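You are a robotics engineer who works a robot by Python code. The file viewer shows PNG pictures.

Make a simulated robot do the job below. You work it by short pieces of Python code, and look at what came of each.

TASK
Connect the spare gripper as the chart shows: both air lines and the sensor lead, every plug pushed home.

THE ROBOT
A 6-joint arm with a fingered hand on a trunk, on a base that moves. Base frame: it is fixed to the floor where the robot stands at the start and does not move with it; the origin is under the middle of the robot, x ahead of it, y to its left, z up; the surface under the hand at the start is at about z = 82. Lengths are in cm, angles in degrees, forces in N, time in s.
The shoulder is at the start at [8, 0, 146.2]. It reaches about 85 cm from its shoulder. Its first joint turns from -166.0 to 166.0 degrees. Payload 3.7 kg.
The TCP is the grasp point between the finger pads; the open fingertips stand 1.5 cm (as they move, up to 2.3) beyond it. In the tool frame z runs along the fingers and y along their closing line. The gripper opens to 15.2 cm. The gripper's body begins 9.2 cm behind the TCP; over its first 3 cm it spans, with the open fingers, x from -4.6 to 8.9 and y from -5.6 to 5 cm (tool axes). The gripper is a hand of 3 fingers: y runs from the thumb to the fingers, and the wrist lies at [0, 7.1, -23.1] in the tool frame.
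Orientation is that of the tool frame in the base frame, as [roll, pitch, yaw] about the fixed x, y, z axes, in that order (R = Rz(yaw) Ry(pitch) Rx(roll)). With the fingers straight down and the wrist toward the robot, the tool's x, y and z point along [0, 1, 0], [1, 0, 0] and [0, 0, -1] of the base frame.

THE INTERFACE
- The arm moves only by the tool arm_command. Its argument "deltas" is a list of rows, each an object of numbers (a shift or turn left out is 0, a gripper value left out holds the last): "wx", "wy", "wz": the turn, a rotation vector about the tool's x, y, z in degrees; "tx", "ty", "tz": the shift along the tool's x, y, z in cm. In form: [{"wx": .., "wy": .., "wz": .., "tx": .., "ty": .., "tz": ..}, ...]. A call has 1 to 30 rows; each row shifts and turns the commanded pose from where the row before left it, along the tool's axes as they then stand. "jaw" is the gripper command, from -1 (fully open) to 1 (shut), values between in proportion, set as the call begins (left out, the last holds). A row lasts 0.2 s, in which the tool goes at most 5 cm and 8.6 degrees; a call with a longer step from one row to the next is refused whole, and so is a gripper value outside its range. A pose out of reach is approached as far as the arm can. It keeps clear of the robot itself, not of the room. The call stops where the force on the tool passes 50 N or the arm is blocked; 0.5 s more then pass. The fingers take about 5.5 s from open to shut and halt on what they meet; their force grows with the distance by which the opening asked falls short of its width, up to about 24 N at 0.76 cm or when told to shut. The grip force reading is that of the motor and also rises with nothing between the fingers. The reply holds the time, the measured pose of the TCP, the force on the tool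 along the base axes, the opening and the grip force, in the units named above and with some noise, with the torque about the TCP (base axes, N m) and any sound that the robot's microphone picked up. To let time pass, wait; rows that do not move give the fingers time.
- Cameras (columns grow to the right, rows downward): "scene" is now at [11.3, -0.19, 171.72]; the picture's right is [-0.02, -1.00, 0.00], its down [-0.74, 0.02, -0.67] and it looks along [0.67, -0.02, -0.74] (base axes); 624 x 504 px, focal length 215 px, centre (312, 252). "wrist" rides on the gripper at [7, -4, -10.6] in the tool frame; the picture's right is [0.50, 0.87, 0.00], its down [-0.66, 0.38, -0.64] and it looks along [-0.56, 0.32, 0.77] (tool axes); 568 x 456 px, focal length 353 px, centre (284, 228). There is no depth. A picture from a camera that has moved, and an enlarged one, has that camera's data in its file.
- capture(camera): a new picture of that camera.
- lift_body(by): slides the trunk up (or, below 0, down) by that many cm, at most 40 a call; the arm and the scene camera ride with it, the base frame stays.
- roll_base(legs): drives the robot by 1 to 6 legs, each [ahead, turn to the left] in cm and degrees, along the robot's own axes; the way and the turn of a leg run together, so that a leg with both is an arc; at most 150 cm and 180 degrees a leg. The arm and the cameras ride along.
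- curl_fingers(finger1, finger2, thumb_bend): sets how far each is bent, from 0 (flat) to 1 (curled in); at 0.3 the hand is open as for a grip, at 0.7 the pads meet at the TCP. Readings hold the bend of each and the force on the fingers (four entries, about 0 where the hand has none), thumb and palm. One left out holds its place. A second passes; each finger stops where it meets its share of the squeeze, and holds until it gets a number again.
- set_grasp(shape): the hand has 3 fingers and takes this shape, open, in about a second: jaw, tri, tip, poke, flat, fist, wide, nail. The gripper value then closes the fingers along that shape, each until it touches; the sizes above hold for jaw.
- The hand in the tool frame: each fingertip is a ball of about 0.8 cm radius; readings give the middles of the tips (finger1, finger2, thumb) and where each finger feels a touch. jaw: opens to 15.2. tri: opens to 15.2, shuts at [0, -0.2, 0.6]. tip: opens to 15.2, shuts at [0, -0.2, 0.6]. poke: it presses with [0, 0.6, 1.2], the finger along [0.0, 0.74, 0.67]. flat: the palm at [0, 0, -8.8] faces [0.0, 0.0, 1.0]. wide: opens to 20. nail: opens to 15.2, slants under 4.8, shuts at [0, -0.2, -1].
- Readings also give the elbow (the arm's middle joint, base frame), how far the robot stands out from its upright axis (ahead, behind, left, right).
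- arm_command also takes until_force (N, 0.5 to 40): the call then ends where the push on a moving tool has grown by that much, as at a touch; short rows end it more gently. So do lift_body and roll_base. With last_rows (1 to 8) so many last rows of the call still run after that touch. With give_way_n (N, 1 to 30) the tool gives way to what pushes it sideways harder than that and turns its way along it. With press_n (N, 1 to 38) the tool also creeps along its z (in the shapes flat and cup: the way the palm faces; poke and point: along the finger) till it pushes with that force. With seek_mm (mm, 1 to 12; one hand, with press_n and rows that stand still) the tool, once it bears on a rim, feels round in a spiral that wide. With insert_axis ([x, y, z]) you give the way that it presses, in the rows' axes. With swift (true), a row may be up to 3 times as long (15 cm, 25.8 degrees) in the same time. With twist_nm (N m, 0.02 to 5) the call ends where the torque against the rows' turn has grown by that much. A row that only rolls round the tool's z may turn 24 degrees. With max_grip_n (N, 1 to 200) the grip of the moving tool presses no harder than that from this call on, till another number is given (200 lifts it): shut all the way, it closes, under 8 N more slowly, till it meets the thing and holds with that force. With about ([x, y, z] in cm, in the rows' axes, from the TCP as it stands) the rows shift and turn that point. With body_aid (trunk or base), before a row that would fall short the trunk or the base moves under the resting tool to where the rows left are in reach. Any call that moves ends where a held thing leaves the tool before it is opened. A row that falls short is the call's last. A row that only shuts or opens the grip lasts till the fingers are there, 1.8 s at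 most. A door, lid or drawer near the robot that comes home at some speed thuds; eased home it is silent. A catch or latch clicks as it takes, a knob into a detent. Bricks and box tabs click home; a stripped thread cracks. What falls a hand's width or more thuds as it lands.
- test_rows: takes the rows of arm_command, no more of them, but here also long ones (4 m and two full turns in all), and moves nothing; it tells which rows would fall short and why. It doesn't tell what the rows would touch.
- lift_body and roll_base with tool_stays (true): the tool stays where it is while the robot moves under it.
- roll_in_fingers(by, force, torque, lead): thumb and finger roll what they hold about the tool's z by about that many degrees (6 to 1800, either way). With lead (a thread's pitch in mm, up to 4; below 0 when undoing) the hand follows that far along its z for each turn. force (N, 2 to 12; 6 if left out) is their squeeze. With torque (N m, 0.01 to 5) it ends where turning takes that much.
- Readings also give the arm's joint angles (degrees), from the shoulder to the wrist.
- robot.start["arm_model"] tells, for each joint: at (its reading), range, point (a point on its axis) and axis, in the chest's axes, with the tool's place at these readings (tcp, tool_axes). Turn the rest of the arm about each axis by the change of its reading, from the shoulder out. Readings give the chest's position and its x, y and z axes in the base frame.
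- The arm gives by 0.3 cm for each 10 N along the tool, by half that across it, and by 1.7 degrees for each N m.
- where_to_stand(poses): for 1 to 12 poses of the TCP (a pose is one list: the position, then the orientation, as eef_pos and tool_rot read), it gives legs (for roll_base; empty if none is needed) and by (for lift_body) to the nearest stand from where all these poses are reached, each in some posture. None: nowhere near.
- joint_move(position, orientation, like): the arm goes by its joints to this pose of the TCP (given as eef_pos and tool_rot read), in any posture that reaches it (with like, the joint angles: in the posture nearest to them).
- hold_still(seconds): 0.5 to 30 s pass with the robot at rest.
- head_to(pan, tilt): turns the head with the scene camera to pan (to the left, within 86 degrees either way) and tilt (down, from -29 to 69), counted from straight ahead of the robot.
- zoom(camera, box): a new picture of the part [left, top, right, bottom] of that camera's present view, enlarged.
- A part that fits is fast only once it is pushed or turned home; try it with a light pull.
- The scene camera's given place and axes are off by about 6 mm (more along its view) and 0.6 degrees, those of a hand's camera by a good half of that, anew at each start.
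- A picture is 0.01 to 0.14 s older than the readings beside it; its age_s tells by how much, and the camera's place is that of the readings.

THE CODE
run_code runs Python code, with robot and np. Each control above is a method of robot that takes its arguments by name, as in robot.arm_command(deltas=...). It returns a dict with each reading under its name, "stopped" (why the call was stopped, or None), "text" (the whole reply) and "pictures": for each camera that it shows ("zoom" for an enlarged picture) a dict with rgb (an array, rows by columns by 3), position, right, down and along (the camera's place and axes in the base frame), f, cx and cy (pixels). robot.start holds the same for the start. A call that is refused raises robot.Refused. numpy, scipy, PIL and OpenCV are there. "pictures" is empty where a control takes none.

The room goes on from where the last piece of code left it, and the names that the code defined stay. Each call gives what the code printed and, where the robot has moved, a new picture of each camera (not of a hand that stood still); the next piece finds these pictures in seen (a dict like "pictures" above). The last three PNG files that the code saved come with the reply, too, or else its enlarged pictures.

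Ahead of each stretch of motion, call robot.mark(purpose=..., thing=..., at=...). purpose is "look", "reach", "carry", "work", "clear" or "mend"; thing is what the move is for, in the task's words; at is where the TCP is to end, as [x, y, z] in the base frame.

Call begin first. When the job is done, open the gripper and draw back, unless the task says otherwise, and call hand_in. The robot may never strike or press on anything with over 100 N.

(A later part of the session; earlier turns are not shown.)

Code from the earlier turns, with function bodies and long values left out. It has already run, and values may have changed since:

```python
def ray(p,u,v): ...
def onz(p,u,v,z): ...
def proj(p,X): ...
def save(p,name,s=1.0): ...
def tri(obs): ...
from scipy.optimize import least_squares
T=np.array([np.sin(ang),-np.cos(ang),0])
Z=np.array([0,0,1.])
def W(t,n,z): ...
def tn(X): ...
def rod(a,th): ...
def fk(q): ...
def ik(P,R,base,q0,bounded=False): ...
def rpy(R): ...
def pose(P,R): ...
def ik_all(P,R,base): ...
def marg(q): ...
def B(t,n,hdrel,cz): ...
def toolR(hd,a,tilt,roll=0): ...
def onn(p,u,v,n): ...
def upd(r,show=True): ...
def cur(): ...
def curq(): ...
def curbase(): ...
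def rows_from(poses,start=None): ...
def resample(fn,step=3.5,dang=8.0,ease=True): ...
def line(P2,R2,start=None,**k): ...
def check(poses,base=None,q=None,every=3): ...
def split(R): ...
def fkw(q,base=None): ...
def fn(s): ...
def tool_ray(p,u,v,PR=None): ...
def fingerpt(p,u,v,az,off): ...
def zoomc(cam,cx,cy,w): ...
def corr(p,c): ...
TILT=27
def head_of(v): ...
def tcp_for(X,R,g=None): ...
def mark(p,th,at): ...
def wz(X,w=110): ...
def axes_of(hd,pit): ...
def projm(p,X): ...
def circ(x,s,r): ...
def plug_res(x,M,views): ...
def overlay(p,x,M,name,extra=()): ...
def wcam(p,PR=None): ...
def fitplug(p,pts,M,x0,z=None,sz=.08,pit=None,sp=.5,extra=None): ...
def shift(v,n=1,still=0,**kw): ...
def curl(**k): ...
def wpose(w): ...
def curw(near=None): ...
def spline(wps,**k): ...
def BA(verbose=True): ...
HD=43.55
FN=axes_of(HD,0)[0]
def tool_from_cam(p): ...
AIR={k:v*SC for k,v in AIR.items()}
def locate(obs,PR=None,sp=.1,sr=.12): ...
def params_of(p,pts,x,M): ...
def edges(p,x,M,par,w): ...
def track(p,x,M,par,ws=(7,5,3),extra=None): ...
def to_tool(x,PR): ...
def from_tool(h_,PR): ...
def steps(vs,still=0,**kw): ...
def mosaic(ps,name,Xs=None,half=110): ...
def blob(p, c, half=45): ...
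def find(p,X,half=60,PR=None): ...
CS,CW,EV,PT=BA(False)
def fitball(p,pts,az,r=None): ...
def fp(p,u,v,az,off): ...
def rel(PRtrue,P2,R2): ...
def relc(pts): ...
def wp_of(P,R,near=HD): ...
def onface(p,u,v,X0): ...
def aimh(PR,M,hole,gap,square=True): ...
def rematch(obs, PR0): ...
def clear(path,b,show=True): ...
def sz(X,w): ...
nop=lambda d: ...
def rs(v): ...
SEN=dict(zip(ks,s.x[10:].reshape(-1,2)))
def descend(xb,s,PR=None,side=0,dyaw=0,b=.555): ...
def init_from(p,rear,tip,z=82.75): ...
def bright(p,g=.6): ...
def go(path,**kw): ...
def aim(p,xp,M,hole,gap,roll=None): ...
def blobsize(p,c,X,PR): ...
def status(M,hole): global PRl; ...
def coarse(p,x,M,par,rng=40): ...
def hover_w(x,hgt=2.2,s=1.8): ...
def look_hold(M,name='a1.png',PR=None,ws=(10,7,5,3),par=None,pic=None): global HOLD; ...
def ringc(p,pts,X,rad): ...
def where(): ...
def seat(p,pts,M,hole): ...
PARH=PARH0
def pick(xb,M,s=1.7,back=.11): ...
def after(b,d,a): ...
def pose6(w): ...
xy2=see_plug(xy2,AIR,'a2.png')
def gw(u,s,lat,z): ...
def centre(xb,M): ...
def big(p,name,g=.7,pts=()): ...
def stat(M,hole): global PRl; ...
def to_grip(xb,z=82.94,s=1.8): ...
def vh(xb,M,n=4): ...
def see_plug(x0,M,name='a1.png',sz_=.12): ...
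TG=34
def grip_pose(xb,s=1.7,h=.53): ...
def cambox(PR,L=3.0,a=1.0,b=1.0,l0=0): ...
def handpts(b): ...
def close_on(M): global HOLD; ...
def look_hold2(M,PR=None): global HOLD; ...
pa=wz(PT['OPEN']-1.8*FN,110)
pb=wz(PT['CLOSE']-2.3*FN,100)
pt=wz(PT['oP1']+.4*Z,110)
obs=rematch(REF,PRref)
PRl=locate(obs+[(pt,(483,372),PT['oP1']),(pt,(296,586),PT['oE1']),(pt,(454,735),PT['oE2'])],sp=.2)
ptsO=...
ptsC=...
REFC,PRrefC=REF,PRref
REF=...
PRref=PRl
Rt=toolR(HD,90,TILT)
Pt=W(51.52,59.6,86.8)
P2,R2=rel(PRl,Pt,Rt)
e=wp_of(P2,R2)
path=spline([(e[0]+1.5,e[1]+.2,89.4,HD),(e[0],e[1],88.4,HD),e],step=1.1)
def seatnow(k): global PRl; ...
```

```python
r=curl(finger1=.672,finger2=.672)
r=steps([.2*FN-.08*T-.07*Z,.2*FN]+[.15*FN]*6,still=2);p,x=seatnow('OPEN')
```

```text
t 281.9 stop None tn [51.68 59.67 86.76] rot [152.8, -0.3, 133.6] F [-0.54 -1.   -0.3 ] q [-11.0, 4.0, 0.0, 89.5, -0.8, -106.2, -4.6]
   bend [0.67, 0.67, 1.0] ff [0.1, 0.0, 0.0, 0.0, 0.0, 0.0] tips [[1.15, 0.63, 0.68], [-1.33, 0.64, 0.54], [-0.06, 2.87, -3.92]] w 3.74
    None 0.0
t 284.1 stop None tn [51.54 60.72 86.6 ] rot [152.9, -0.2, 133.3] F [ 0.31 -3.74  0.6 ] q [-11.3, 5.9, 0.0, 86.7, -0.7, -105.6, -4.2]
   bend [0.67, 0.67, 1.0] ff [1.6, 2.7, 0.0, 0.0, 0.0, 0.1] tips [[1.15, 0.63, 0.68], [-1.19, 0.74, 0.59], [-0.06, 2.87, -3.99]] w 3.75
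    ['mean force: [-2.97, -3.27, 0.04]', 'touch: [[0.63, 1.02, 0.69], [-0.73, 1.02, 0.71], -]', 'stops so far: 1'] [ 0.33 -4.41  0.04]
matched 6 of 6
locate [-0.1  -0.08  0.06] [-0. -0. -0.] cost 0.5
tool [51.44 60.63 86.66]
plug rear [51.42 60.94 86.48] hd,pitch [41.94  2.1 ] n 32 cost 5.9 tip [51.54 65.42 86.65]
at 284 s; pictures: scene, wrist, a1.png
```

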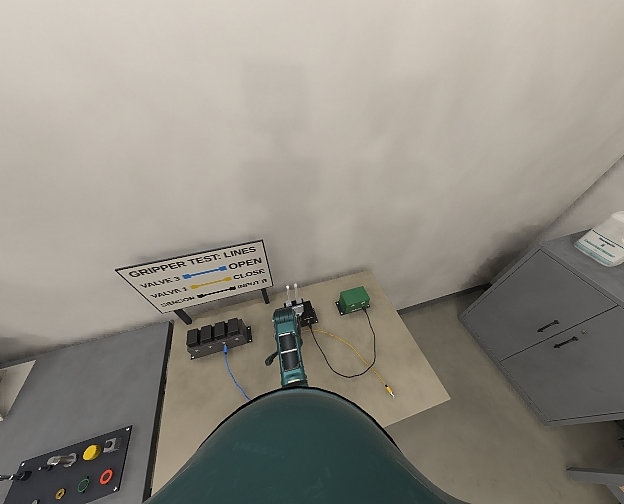

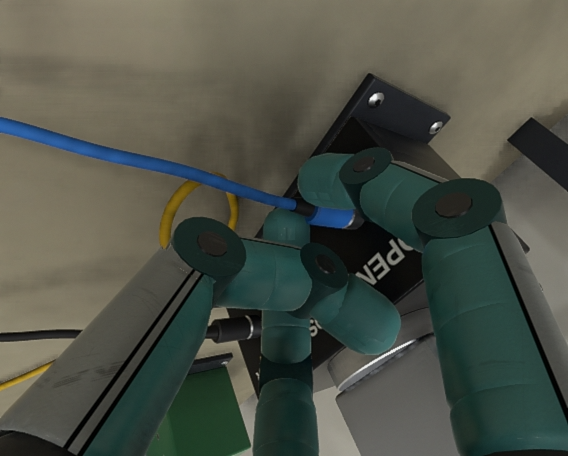

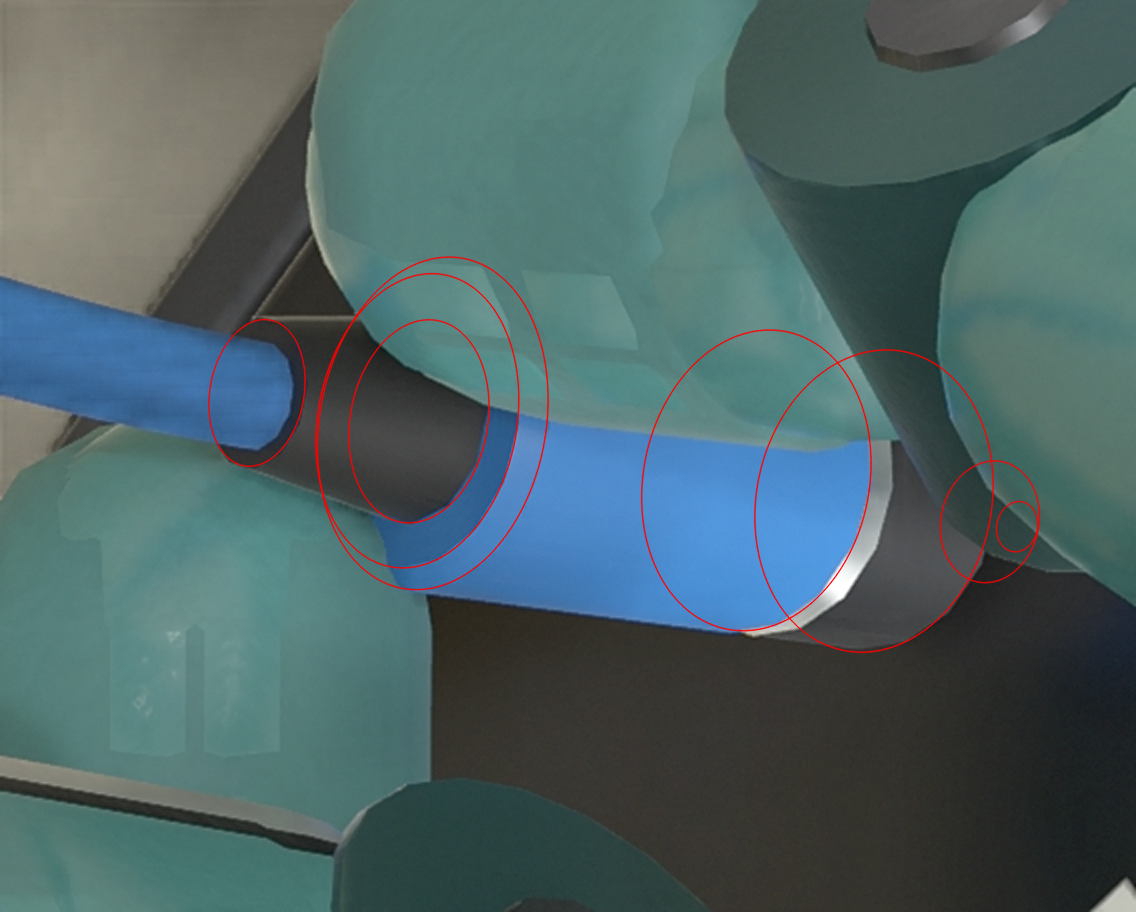

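```python
r=steps([.1*FN+.04*T+.05*Z]*2+[.17*FN+.008*Z]*5,still=2);p,x=seatnow('OPEN')
```

```text
t 286.4 stop None tn [51.51 62.03 87.03] rot [152.7, -0.2, 133.5] F [-0.39 -1.14 -0.1 ] q [-11.5, 7.9, 0.0, 84.7, -0.7, -105.3, -4.1]
   bend [0.68, 0.65, 1.0] ff [3.7, 3.0, 0.0, 0.0, 0.0, 0.0] tips [[1.05, 0.58, 0.59], [-1.47, 0.79, 0.84], [-0.03, 2.95, -4.13]] w 3.88
    ['mean force: [-2.04, -0.61, -0.39]', 'touch: [[0.53, 0.55, 0.71], [-0.74, 0.83, 0.8], -]', 'stops so far: 1'] [-0.96 -1.9  -0.39]
matched 6 of 6
locate [-0.06 -0.17 -0.08] [-0.    0.   -0.01] cost 0.9
tool [51.45 61.86 86.95]
plug rear [51.64 60.94 86.58] hd,pitch [45.58  0.93] n 38 cost 5.0 tip [51.47 65.42 86.66]
at 287 s; pictures: scene, wrist, a1.png
```

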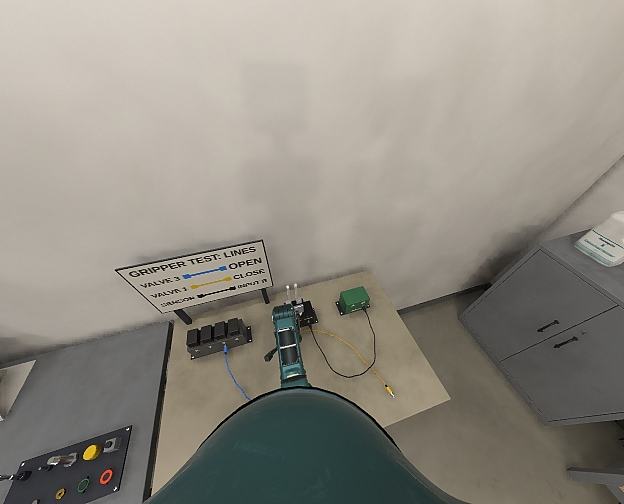

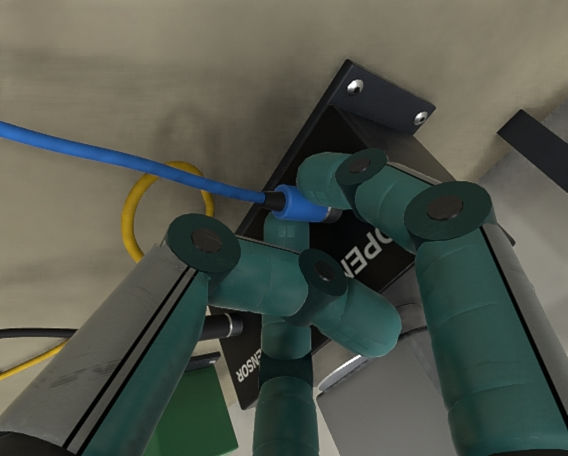

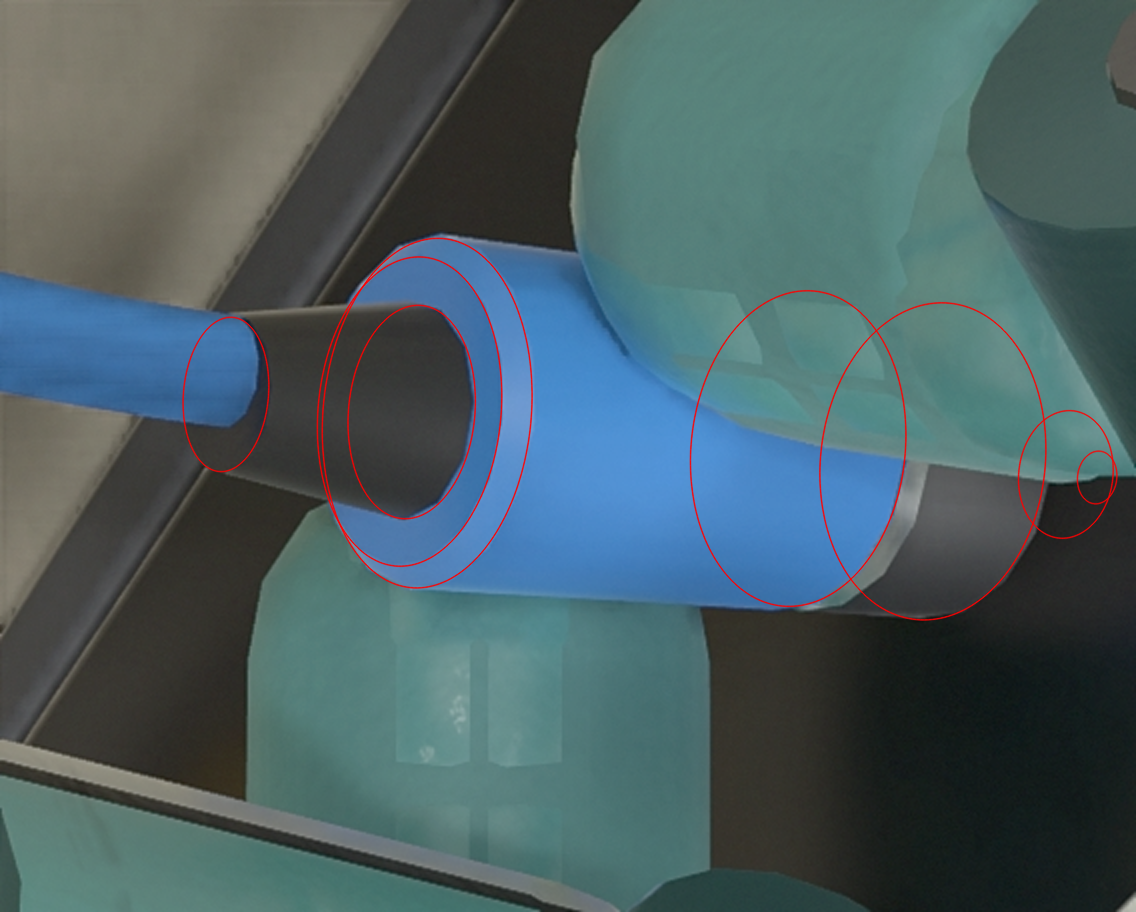

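```python
xf=track(p,x,AIR,PARH,(6,4,3),lambda v:[0.]);print(tn(xf[:3]+3.6*axes_of(*xf[3:])[0]-PT['OPEN']))
# shift along the view ray to the offsets seen at CLOSE
for nm,xx,k in (('open',xf,'OPEN'),):
    C=xx[:3]+3.2*axes_of(*xx[3:])[0];d=C-p['position'];d/=np.linalg.norm(d);o=tn(C-PT[k]);dd=tn(d);lam=-(o[[0,2]]@dd[[0,2]])/(dd[[0,2]]@dd[[0,2]]);print(nm,o,dd,o+lam*dd)
for nm,rear,tip,k in (('close',(56.27,61.0,86.65),(56.25,65.47,86.68),'CLOSE'),('close pull',(56.28,60.98,86.57),(56.25,65.46,86.69),'CLOSE'),('v3',(27.77,60.98,86.66),(27.68,65.46,86.70),'V3')):
    C=np.array(rear)+(np.array(tip)-rear)*3.2/4.48;o=C-tn(PT[k]);lam=-(o[[0,2]]@dd[[0,2]])/(dd[[0,2]]@dd[[0,2]]);print(nm,o,o+lam*dd)
pk=wcam(wz(PT['SENS']-2.3*FN,100),PRl);overlay(bright(pk,.5),np.r_[PT['SENS']-3.55*FN,HD,0],SEN,'b.png')
```

```text
plug rear [51.58 60.87 86.65] hd,pitch [45.67  0.72] n 37 cost 4.5 tip [51.41 65.35 86.7 ]
[-0.07 -0.11  0.07]
open [-0.06 -0.51  0.06] [ 0.46  0.72 -0.53] [-0.   -0.42 -0.  ]
close [-0.06 -0.39  0.05] [-0.01 -0.31 -0.01]
close pull [-0.06 -0.4   0.03] [-0.02 -0.34 -0.01]
v3 [-0.1  -0.4   0.07] [-0.02 -0.28 -0.02]
at 287 s; pictures: b.png
```

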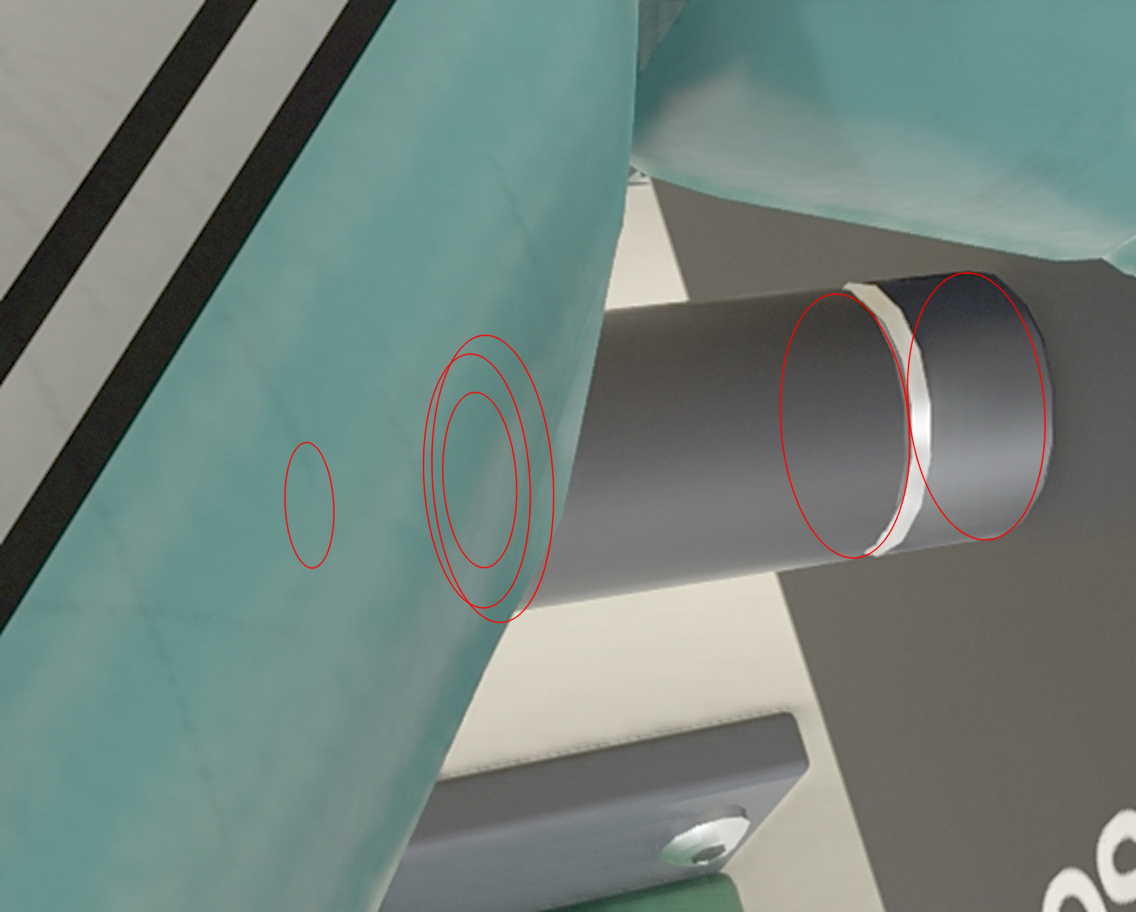

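```python
r=curl(finger1=1.0,finger2=1.0);p,x=seatnow('OPEN');HOLD=to_tool(x,PRl);relc(r.get('touch',[]));relc(r['fingertips'][:2]);print(tn(r['wrist_force']))
```

```text
t 287.8 stop None tn [51.59 62.12 86.73] rot [152.8, -0.3, 133.6] F [1.48 2.73 0.2 ] q [-11.4, 8.0, 0.0, 84.5, -0.7, -105.2, -4.1]
   bend [0.66, 0.68, 1.0] ff [8.1, 9.5, 0.0, 0.0, 0.0, 0.0] tips [[1.42, 0.79, 0.52], [-1.11, 0.6, 0.7], [-0.02, 2.89, -4.16]] w 3.92
    [[0.79, 0.75, 0.7], [-0.5, 0.68, 0.69], None] 9.0
matched 6 of 6
locate [-0.07 -0.11  0.14] [-0.01 -0.01 -0.01] cost 0.9
tool [51.52 62.01 86.87]
plug rear [51.23 60.95 86.52] hd,pitch [39.48  1.74] n 37 cost 4.0 tip [51.55 65.42 86.65]
  s,lat,up [2.   0.65 0.02]
  s,lat,up [ 2.03 -0.64 -0.  ]
  s,lat,up [1.92 1.27 0.2 ]
  s,lat,up [ 2.   -1.26 -0.05]
[1.48 2.73 0.2 ]
at 288 s; pictures: scene, wrist, a1.png
```

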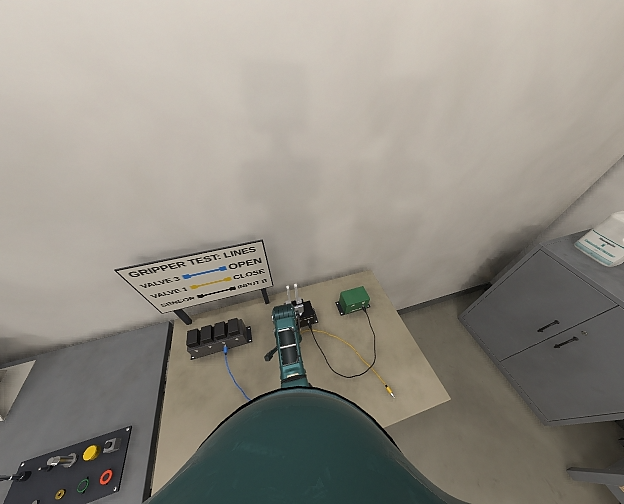

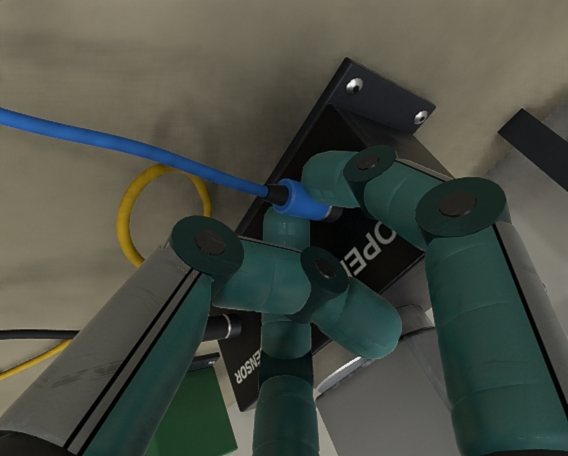

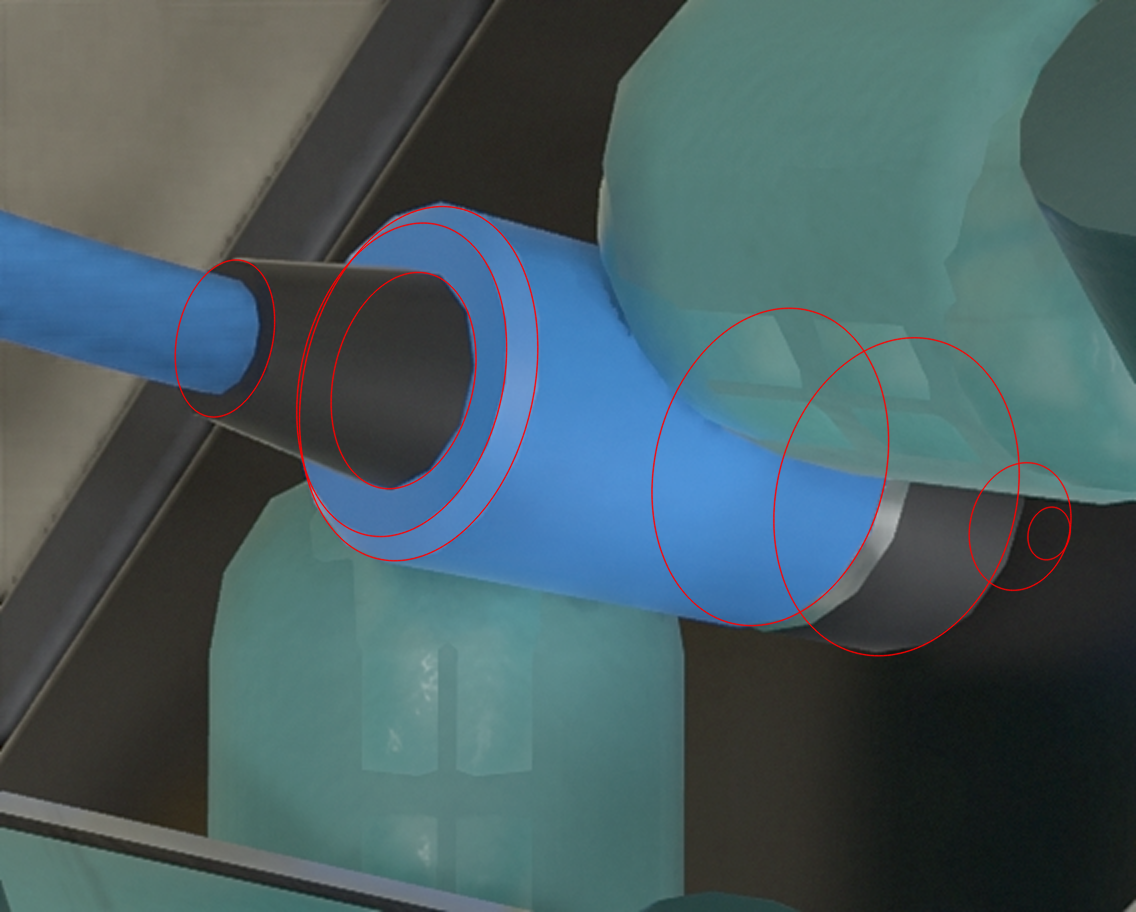

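```python
r=steps([.1*FN+.1*T+.025*Z]*2+[.15*FN+.008*Z]*5,still=2);p,x=seatnow('OPEN');HOLD=to_tool(x,PRl);relc(r['fingertips'][:2])
```

```text
t 289.7 stop None tn [51.68 62.44 86.77] rot [153.2, -0.4, 133.8] F [-2.87 -9.27  0.6 ] q [-11.2, 9.2, 0.0, 82.8, -0.8, -105.3, -4.6]
   bend [0.67, 0.68, 1.0] ff [13.7, 12.3, 0.1, 0.0, 0.1, 0.1] tips [[1.25, 0.8, 0.59], [-1.02, 0.56, 0.56], [-0.02, 2.89, -4.16]] w 3.93
    ['mean force: [-7.65, -4.9, 0.08]', 'touch: [[0.83, 0.68, 0.71], [-0.44, 0.62, 0.69], -]', 'stops so far: 1'] [-1.71 -8.92  0.08]
matched 6 of 6
locate [-0.06 -0.21  0.11] [-0.01 -0.01 -0.01] cost 1.6
tool [51.62 62.23 86.88]
plug rear [51.39 61.01 86.52] hd,pitch [41.85  1.81] n 38 cost 4.6 tip [51.52 65.48 86.66]
  s,lat,up [2.17 1.08 0.12]
  s,lat,up [ 2.02 -1.19  0.05]
at 290 s; pictures: scene, wrist, a1.png
```

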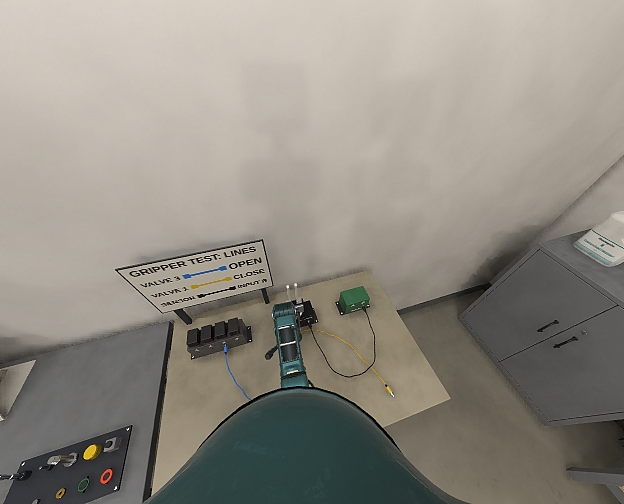

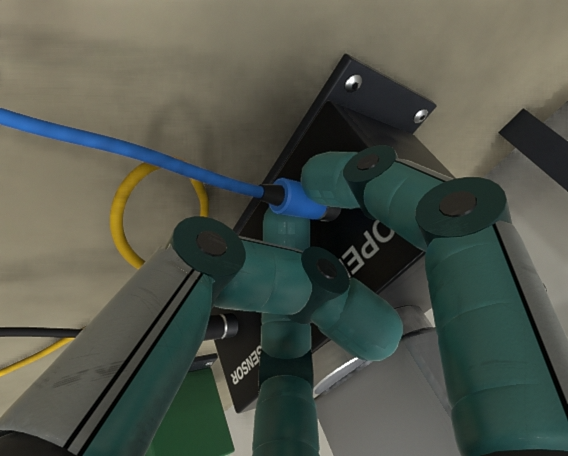

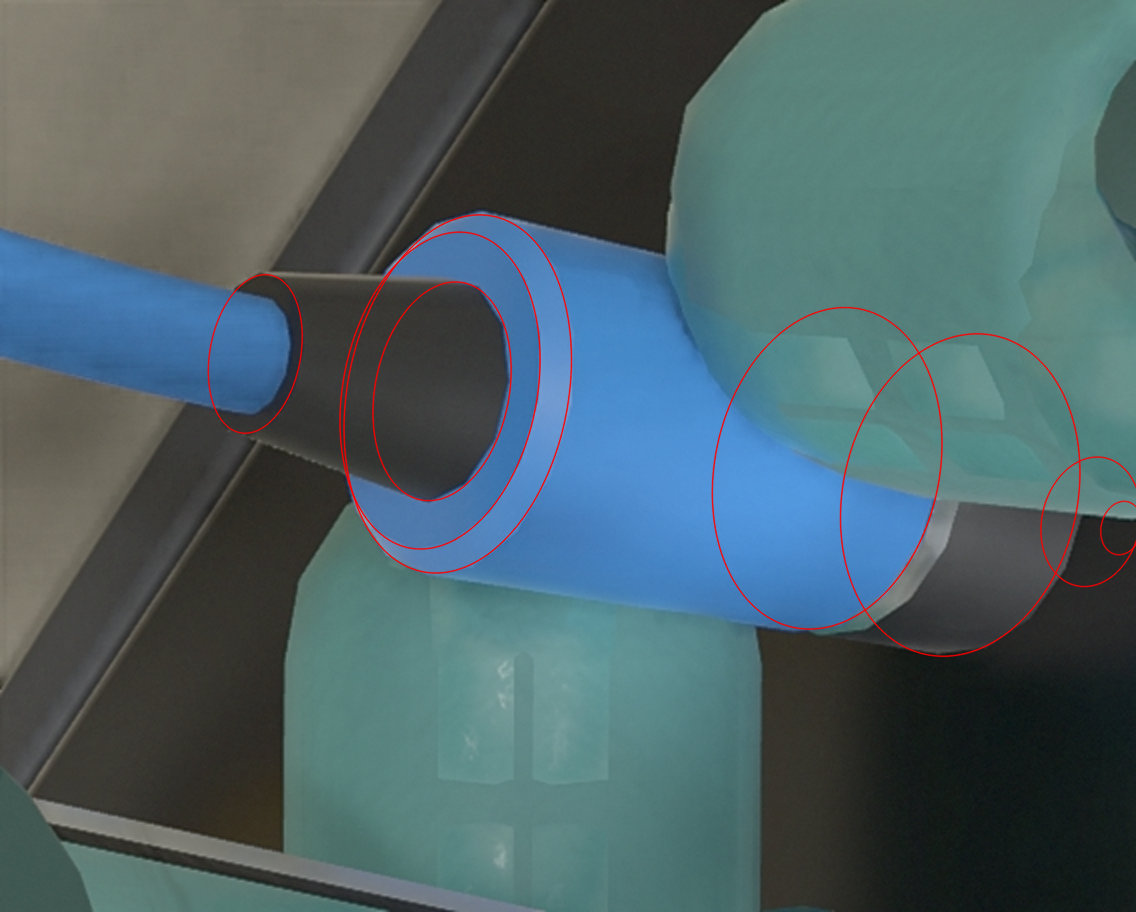

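```python
r=steps([.14*FN+.02*Z]*5,still=2);p,x=seatnow('OPEN');HOLD=to_tool(x,PRl);relc(r['fingertips'][:2])
```

```text
t 291.4 stop None tn [51.82 62.48 86.66] rot [153.7, -0.3, 133.7] F [ -0.1  -17.97   2.  ] q [-11.2, 10.1, 0.0, 81.6, -0.8, -105.5, -4.5]
   bend [0.67, 0.68, 1.0] ff [16.9, 16.7, 0.0, 0.1, 0.1, 0.1] tips [[1.28, 0.75, 0.48], [-1.02, 0.56, 0.56], [-0.02, 2.89, -4.16]] w 3.91
    ['mean force: [-12.75, -11.67, 1.63]', 'touch: [[0.8, 0.65, 0.69], [-0.51, 0.59, 0.74], -]', 'stops so far: 1'] [ -0.31 -17.28   1.63]
matched 4 of 6
locate [-0.11  0.    0.19] [-0. -0.  0.] cost 0.8
tool [51.71 62.48 86.85]
plug rear [51.49 61.07 86.57] hd,pitch [43.16  0.96] n 38 cost 4.9 tip [51.51 65.54 86.64]
  s,lat,up [2.29 1.07 0.14]
  s,lat,up [ 2.18 -1.23 -0.01]
at 291 s; pictures: scene, wrist, a1.png
```

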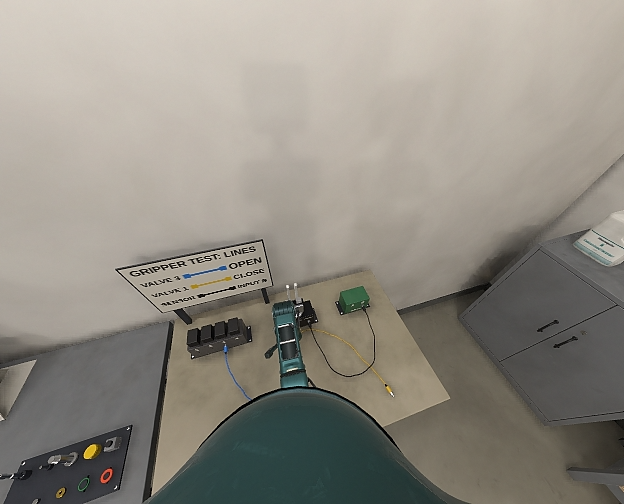

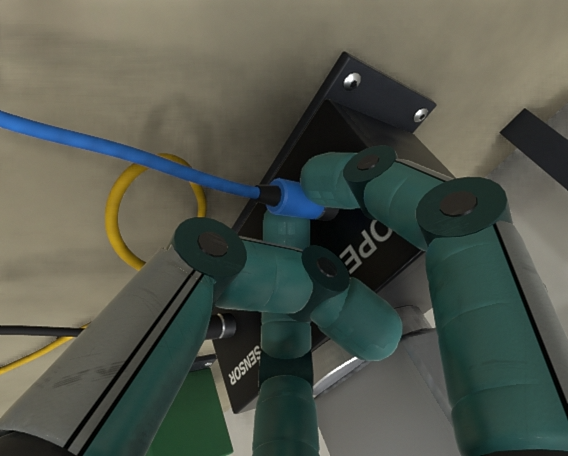

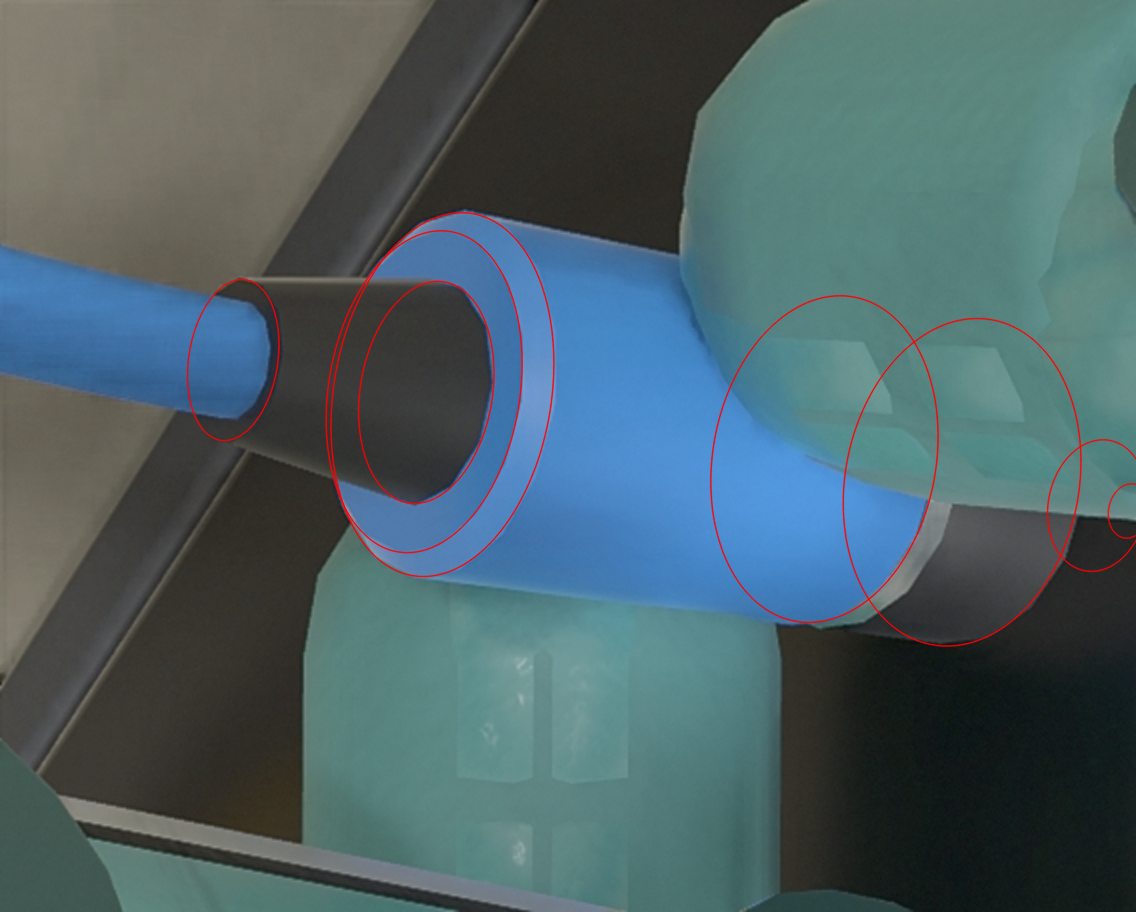

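```python
r=steps([-.3*FN]*3+[-.2*FN]*2+[-.15*FN],still=3);p,x=seatnow('OPEN')
```

```text
t 293.4 stop None tn [51.81 62.4  86.92] rot [152.7, -0.2, 133.8] F [-1.61  2.08 -1.4 ] q [-11.0, 8.3, 0.0, 84.3, -0.9, -105.3, -4.7]
   bend [0.66, 0.68, 1.0] ff [10.0, 8.7, 0.0, 0.0, 0.0, 0.0] tips [[1.38, 0.81, 0.59], [-0.99, 0.6, 0.75], [-0.02, 2.89, -4.16]] w 3.92
    ['mean force: [-0.48, 2.18, -2.61]', 'touch: [[0.85, 0.69, 0.73], [-0.52, 0.61, 0.68], -]', 'stops so far: 1'] [-1.91  1.15 -2.61]
matched 6 of 6
locate [-0.1  -0.2   0.07] [-0.   -0.   -0.01] cost 1.2
tool [51.72 62.2  86.99]
plug rear [51.53 61.03 86.65] hd,pitch [43.86 -0.04] n 38 cost 4.2 tip [51.5  65.51 86.65]
at 293 s; pictures: scene, wrist, a1.png
```

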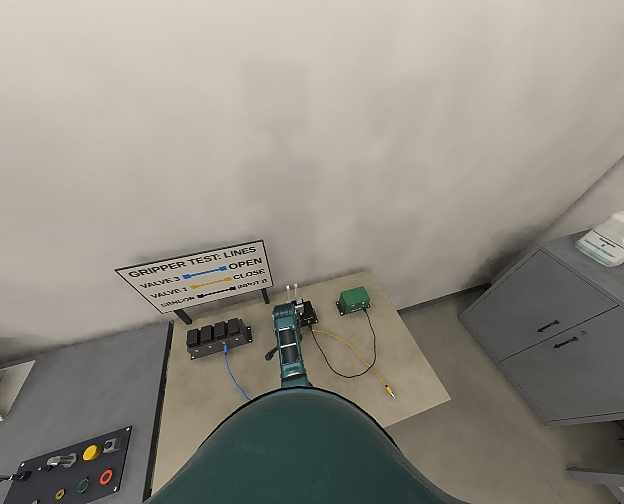

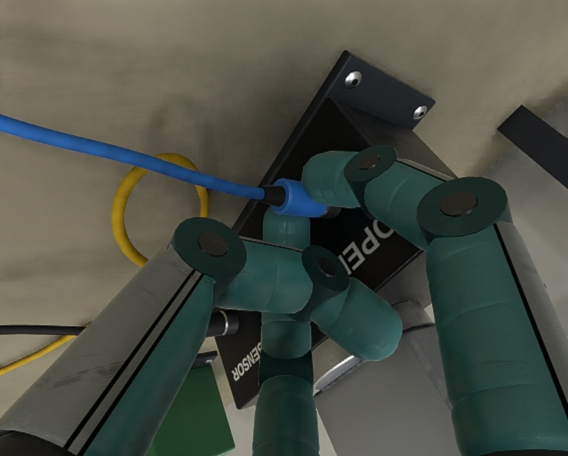

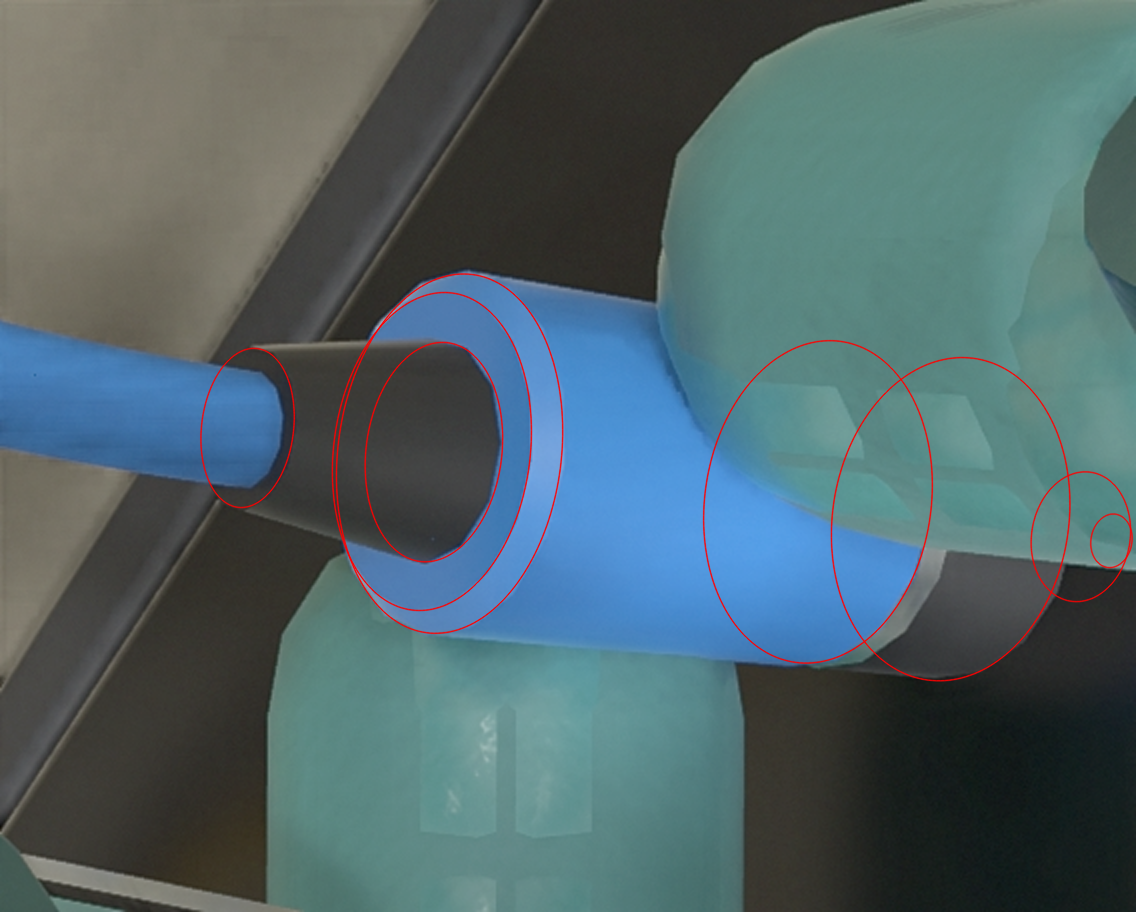

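```python
r=steps([-.15*FN-.07*T-.09*Z],still=3);p,x=seatnow('OPEN');assert tn(x[:3])[1]>60.97
c=curw(HD);mark('clear','blue air line plug in OPEN',W(c[0],c[1]-1.7,c[2]+2.2))
r=curl(finger1=.63,finger2=.63);p,x=seatnow('OPEN')
```

```text
t 294.4 stop None tn [51.79 62.37 86.9 ] rot [152.6, -0.1, 133.7] F [-0.55  2.18 -0.1 ] q [-11.2, 8.2, 0.0, 84.4, -0.9, -105.1, -4.5]
   bend [0.66, 0.68, 1.0] ff [9.0, 9.1, 0.1, 0.0, 0.0, 0.0] tips [[1.38, 0.81, 0.59], [-0.99, 0.6, 0.75], [-0.02, 2.89, -4.16]] w 3.92
    ['mean force: [2.19, 1.92, -0.71]', 'touch: [[0.81, 0.71, 0.69], [-0.53, 0.63, 0.73], -]', 'stops so far: 1'] [ 0.11  2.91 -0.71]
matched 6 of 6
locate [-0.1  -0.19  0.06] [ 0.    0.   -0.01] cost 1.0
tool [51.69 62.19 86.96]
plug rear [51.51 61.04 86.63] hd,pitch [43.53  0.15] n 38 cost 4.3 tip [51.51 65.52 86.65]
t 295.6 stop None tn [51.76 62.15 86.98] rot [152.6, -0.2, 133.6] F [0.1  1.42 0.3 ] q [-11.2, 8.0, 0.0, 84.6, -0.8, -105.3, -4.5]
   bend [0.63, 0.63, 0.99] ff [0.1, 0.0, 0.0, 0.0, 0.0, 0.0] tips [[1.85, 1.1, 0.68], [-1.84, 1.11, 0.63], [0.0, 2.98, -3.99]] w 3.8
    None 0.2
matched 6 of 6
locate [-0.1  -0.15 -0.01] [-0.   -0.   -0.01] cost 0.7
tool [51.66 62.   86.97]
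plug rear [51.5  61.04 86.64] hd,pitch [43.32  0.02] n 38 cost 4.4 tip [51.51 65.51 86.64]
at 296 s; pictures: scene, wrist, a1.png
```

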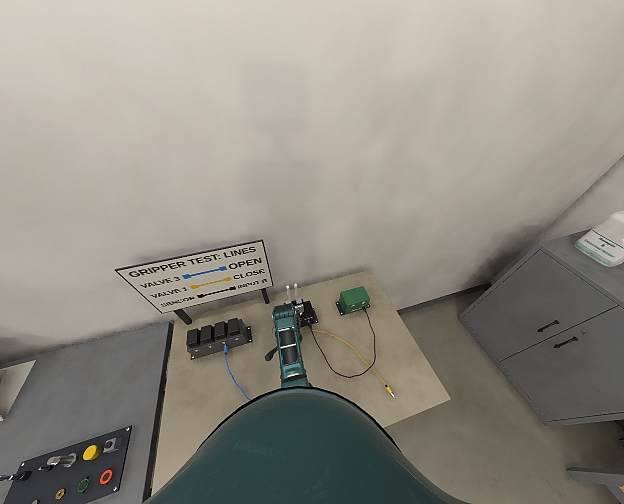

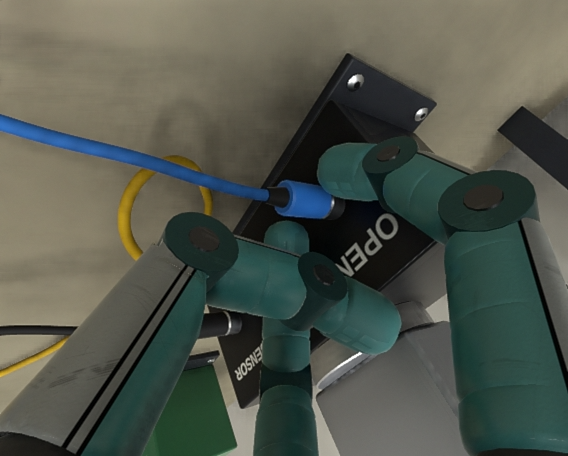

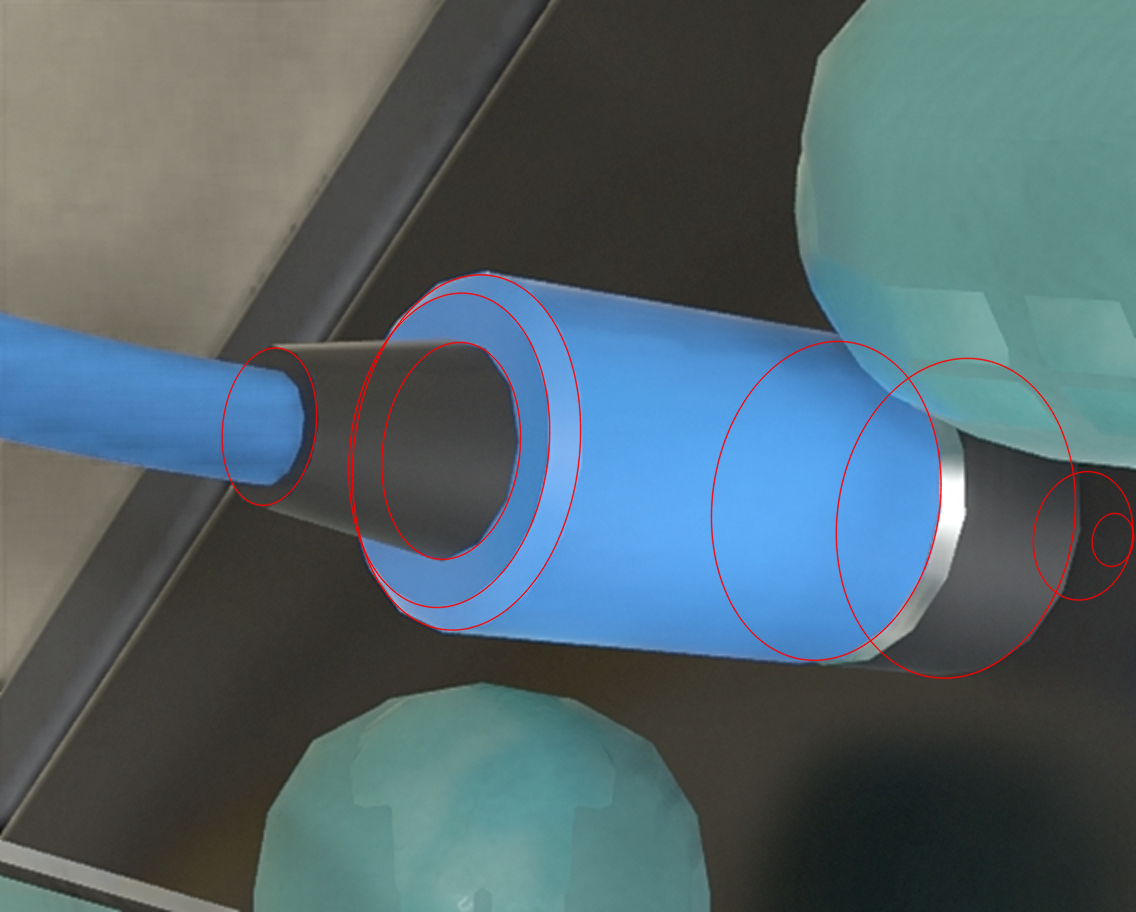

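```python
c=curw(HD);path=spline([(c[0],c[1]-.5,c[2]+1.1,HD),(c[0]+1.2,c[1]-1.3,c[2]+2.6,HD),(61.5,60.5,89.9,HD-3)],step=1.8);clear(path,.63);check(path,every=0)
mark('reach','second yellow air line plug',grip_pose(xy2)[0])
r=go(path+[path[-1]])
REF,PRref=REFC,PRrefC;p,x=seatnow('CLOSE')
```

```text
clearance,row,box,point (0.53, 0, 2, 4)
min margin 3.0701384502580567
t 297.8 stop None tn [61.49 59.99 89.42] rot [153.3, 0.1, 130.9] F [-0.42 -0.15  1.3 ] q [4.9, 8.1, 0.0, 90.2, -4.4, -110.9, -18.8]
   bend [0.63, 0.63, 0.99] ff [0.1, 0.0, 0.0, 0.0, 0.0, 0.0] tips [[1.85, 1.1, 0.68], [-1.84, 1.11, 0.63], [0.0, 2.98, -3.99]] w 3.78
    ['stops so far: 1']
matched 6 of 8
locate [-0.06 -0.14  0.04] [-0.    0.    0.01] cost 0.5
tool [61.43 59.85 89.46]
plug rear [56.3  61.03 86.58] hd,pitch [43.43  1.1 ] n 38 cost 5.5 tip [56.31 65.51 86.66]
at 298 s; pictures: scene, wrist, a1.png
```

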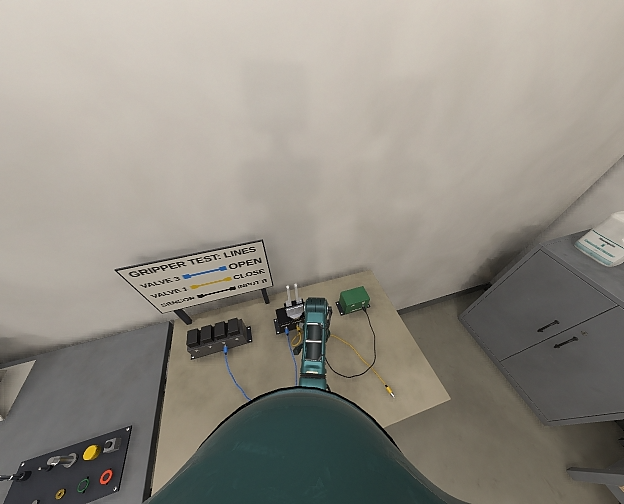

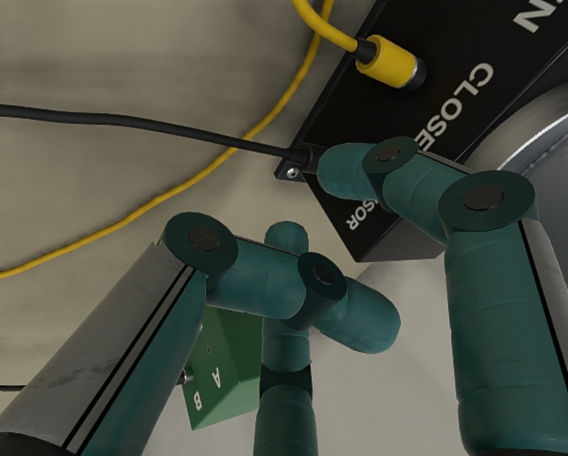

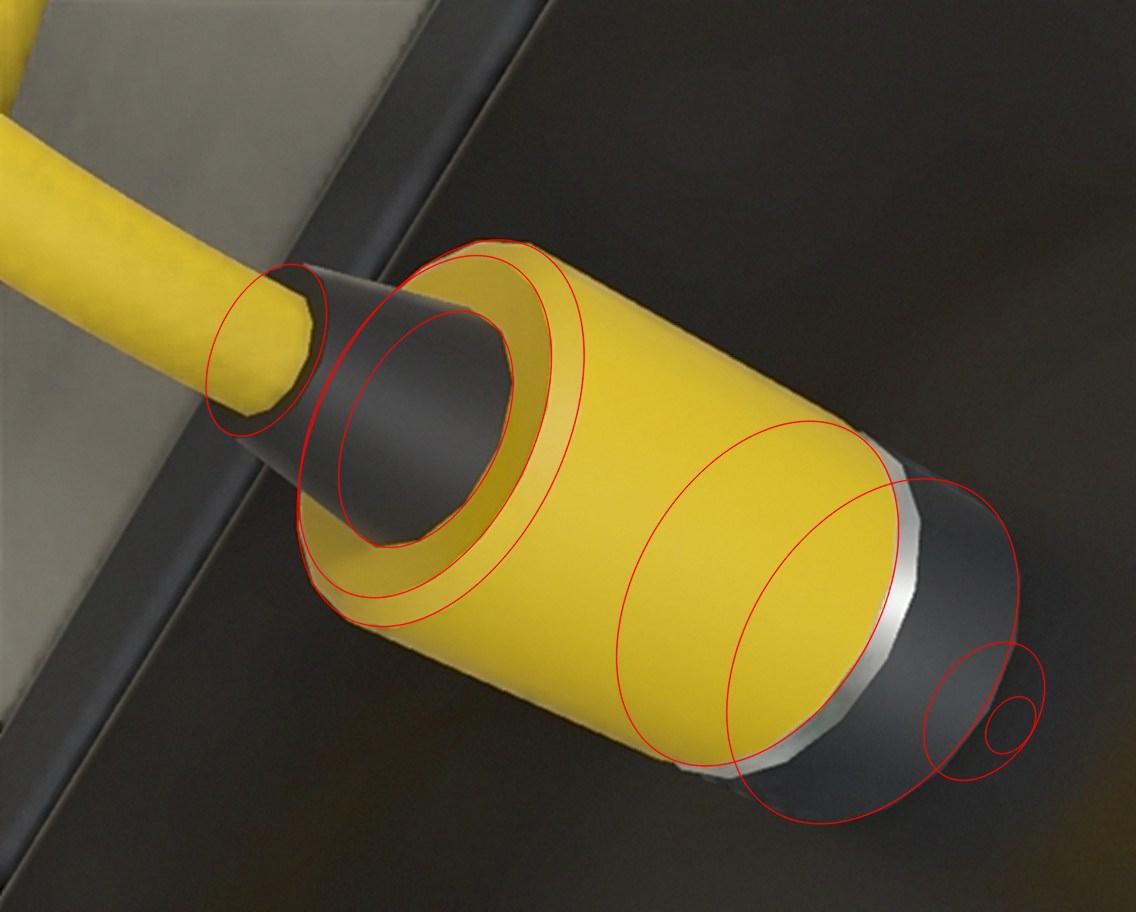

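```python
pk=wcam(wz(PT['B']-.8*FN+.5*Z,60),PRl);overlay(bright(pk,.6),np.r_[PT['B']-3.55*FN,HD,0],SEN,'b.png',[PT['A']])
h=hover_w(xy2,2.2,1.7)
wps=[(65,56,90,20,28),(73,47,89.8,-50,31),(80,37,88.3,-118,TG),tuple(h)+(TG,)]
path=spline(wps,step=2.6,dang=8);print(len(path));check(path,every=0);assert clear(path,.63)>1.5
r=go(path+[path[-1]]);r=curl(finger1=.555,finger2=.555);xy2=see_plug(xy2,AIR)
```

```text
23
min margin 3.0084395225215843
clearance,row,box,point (3.09, 0, 2, 1)
t 302.8 stop None tn [80.99 34.16 84.95] rot [146.1, -0.1, -43.2] F [ 0.15 -0.14  0.3 ] q [45.1, 11.3, 0.0, 74.6, 5.5, -83.1, 115.6]
   bend [0.63, 0.63, 1.0] ff [0.1, 0.0, 0.0, 0.1, 0.0, 0.0] tips [[1.85, 1.1, 0.68], [-1.84, 1.11, 0.63], [0.01, 2.96, -4.02]] w 3.79
    ['stops so far: 1']
t 303.7 stop None tn [80.97 34.19 84.95] rot [146.2, -0.1, -42.9] F [-0.22  0.35  0.3 ] q [45.1, 11.2, 0.0, 74.8, 5.6, -83.1, 115.4]
   bend [0.55, 0.55, 1.0] ff [0.1, 0.0, 0.0, 0.1, 0.0, 0.0] tips [[3.15, 1.77, 0.63], [-3.26, 1.81, 0.6], [0.01, 2.96, -4.02]] w 4.19
    None 0.1
plug [81.4  35.69 82.76] [-123.55    0.37] score 25.5 off,height,s [0.84 2.55 1.92]
at 304 s; pictures: scene, wrist, b.png, a1.png
```

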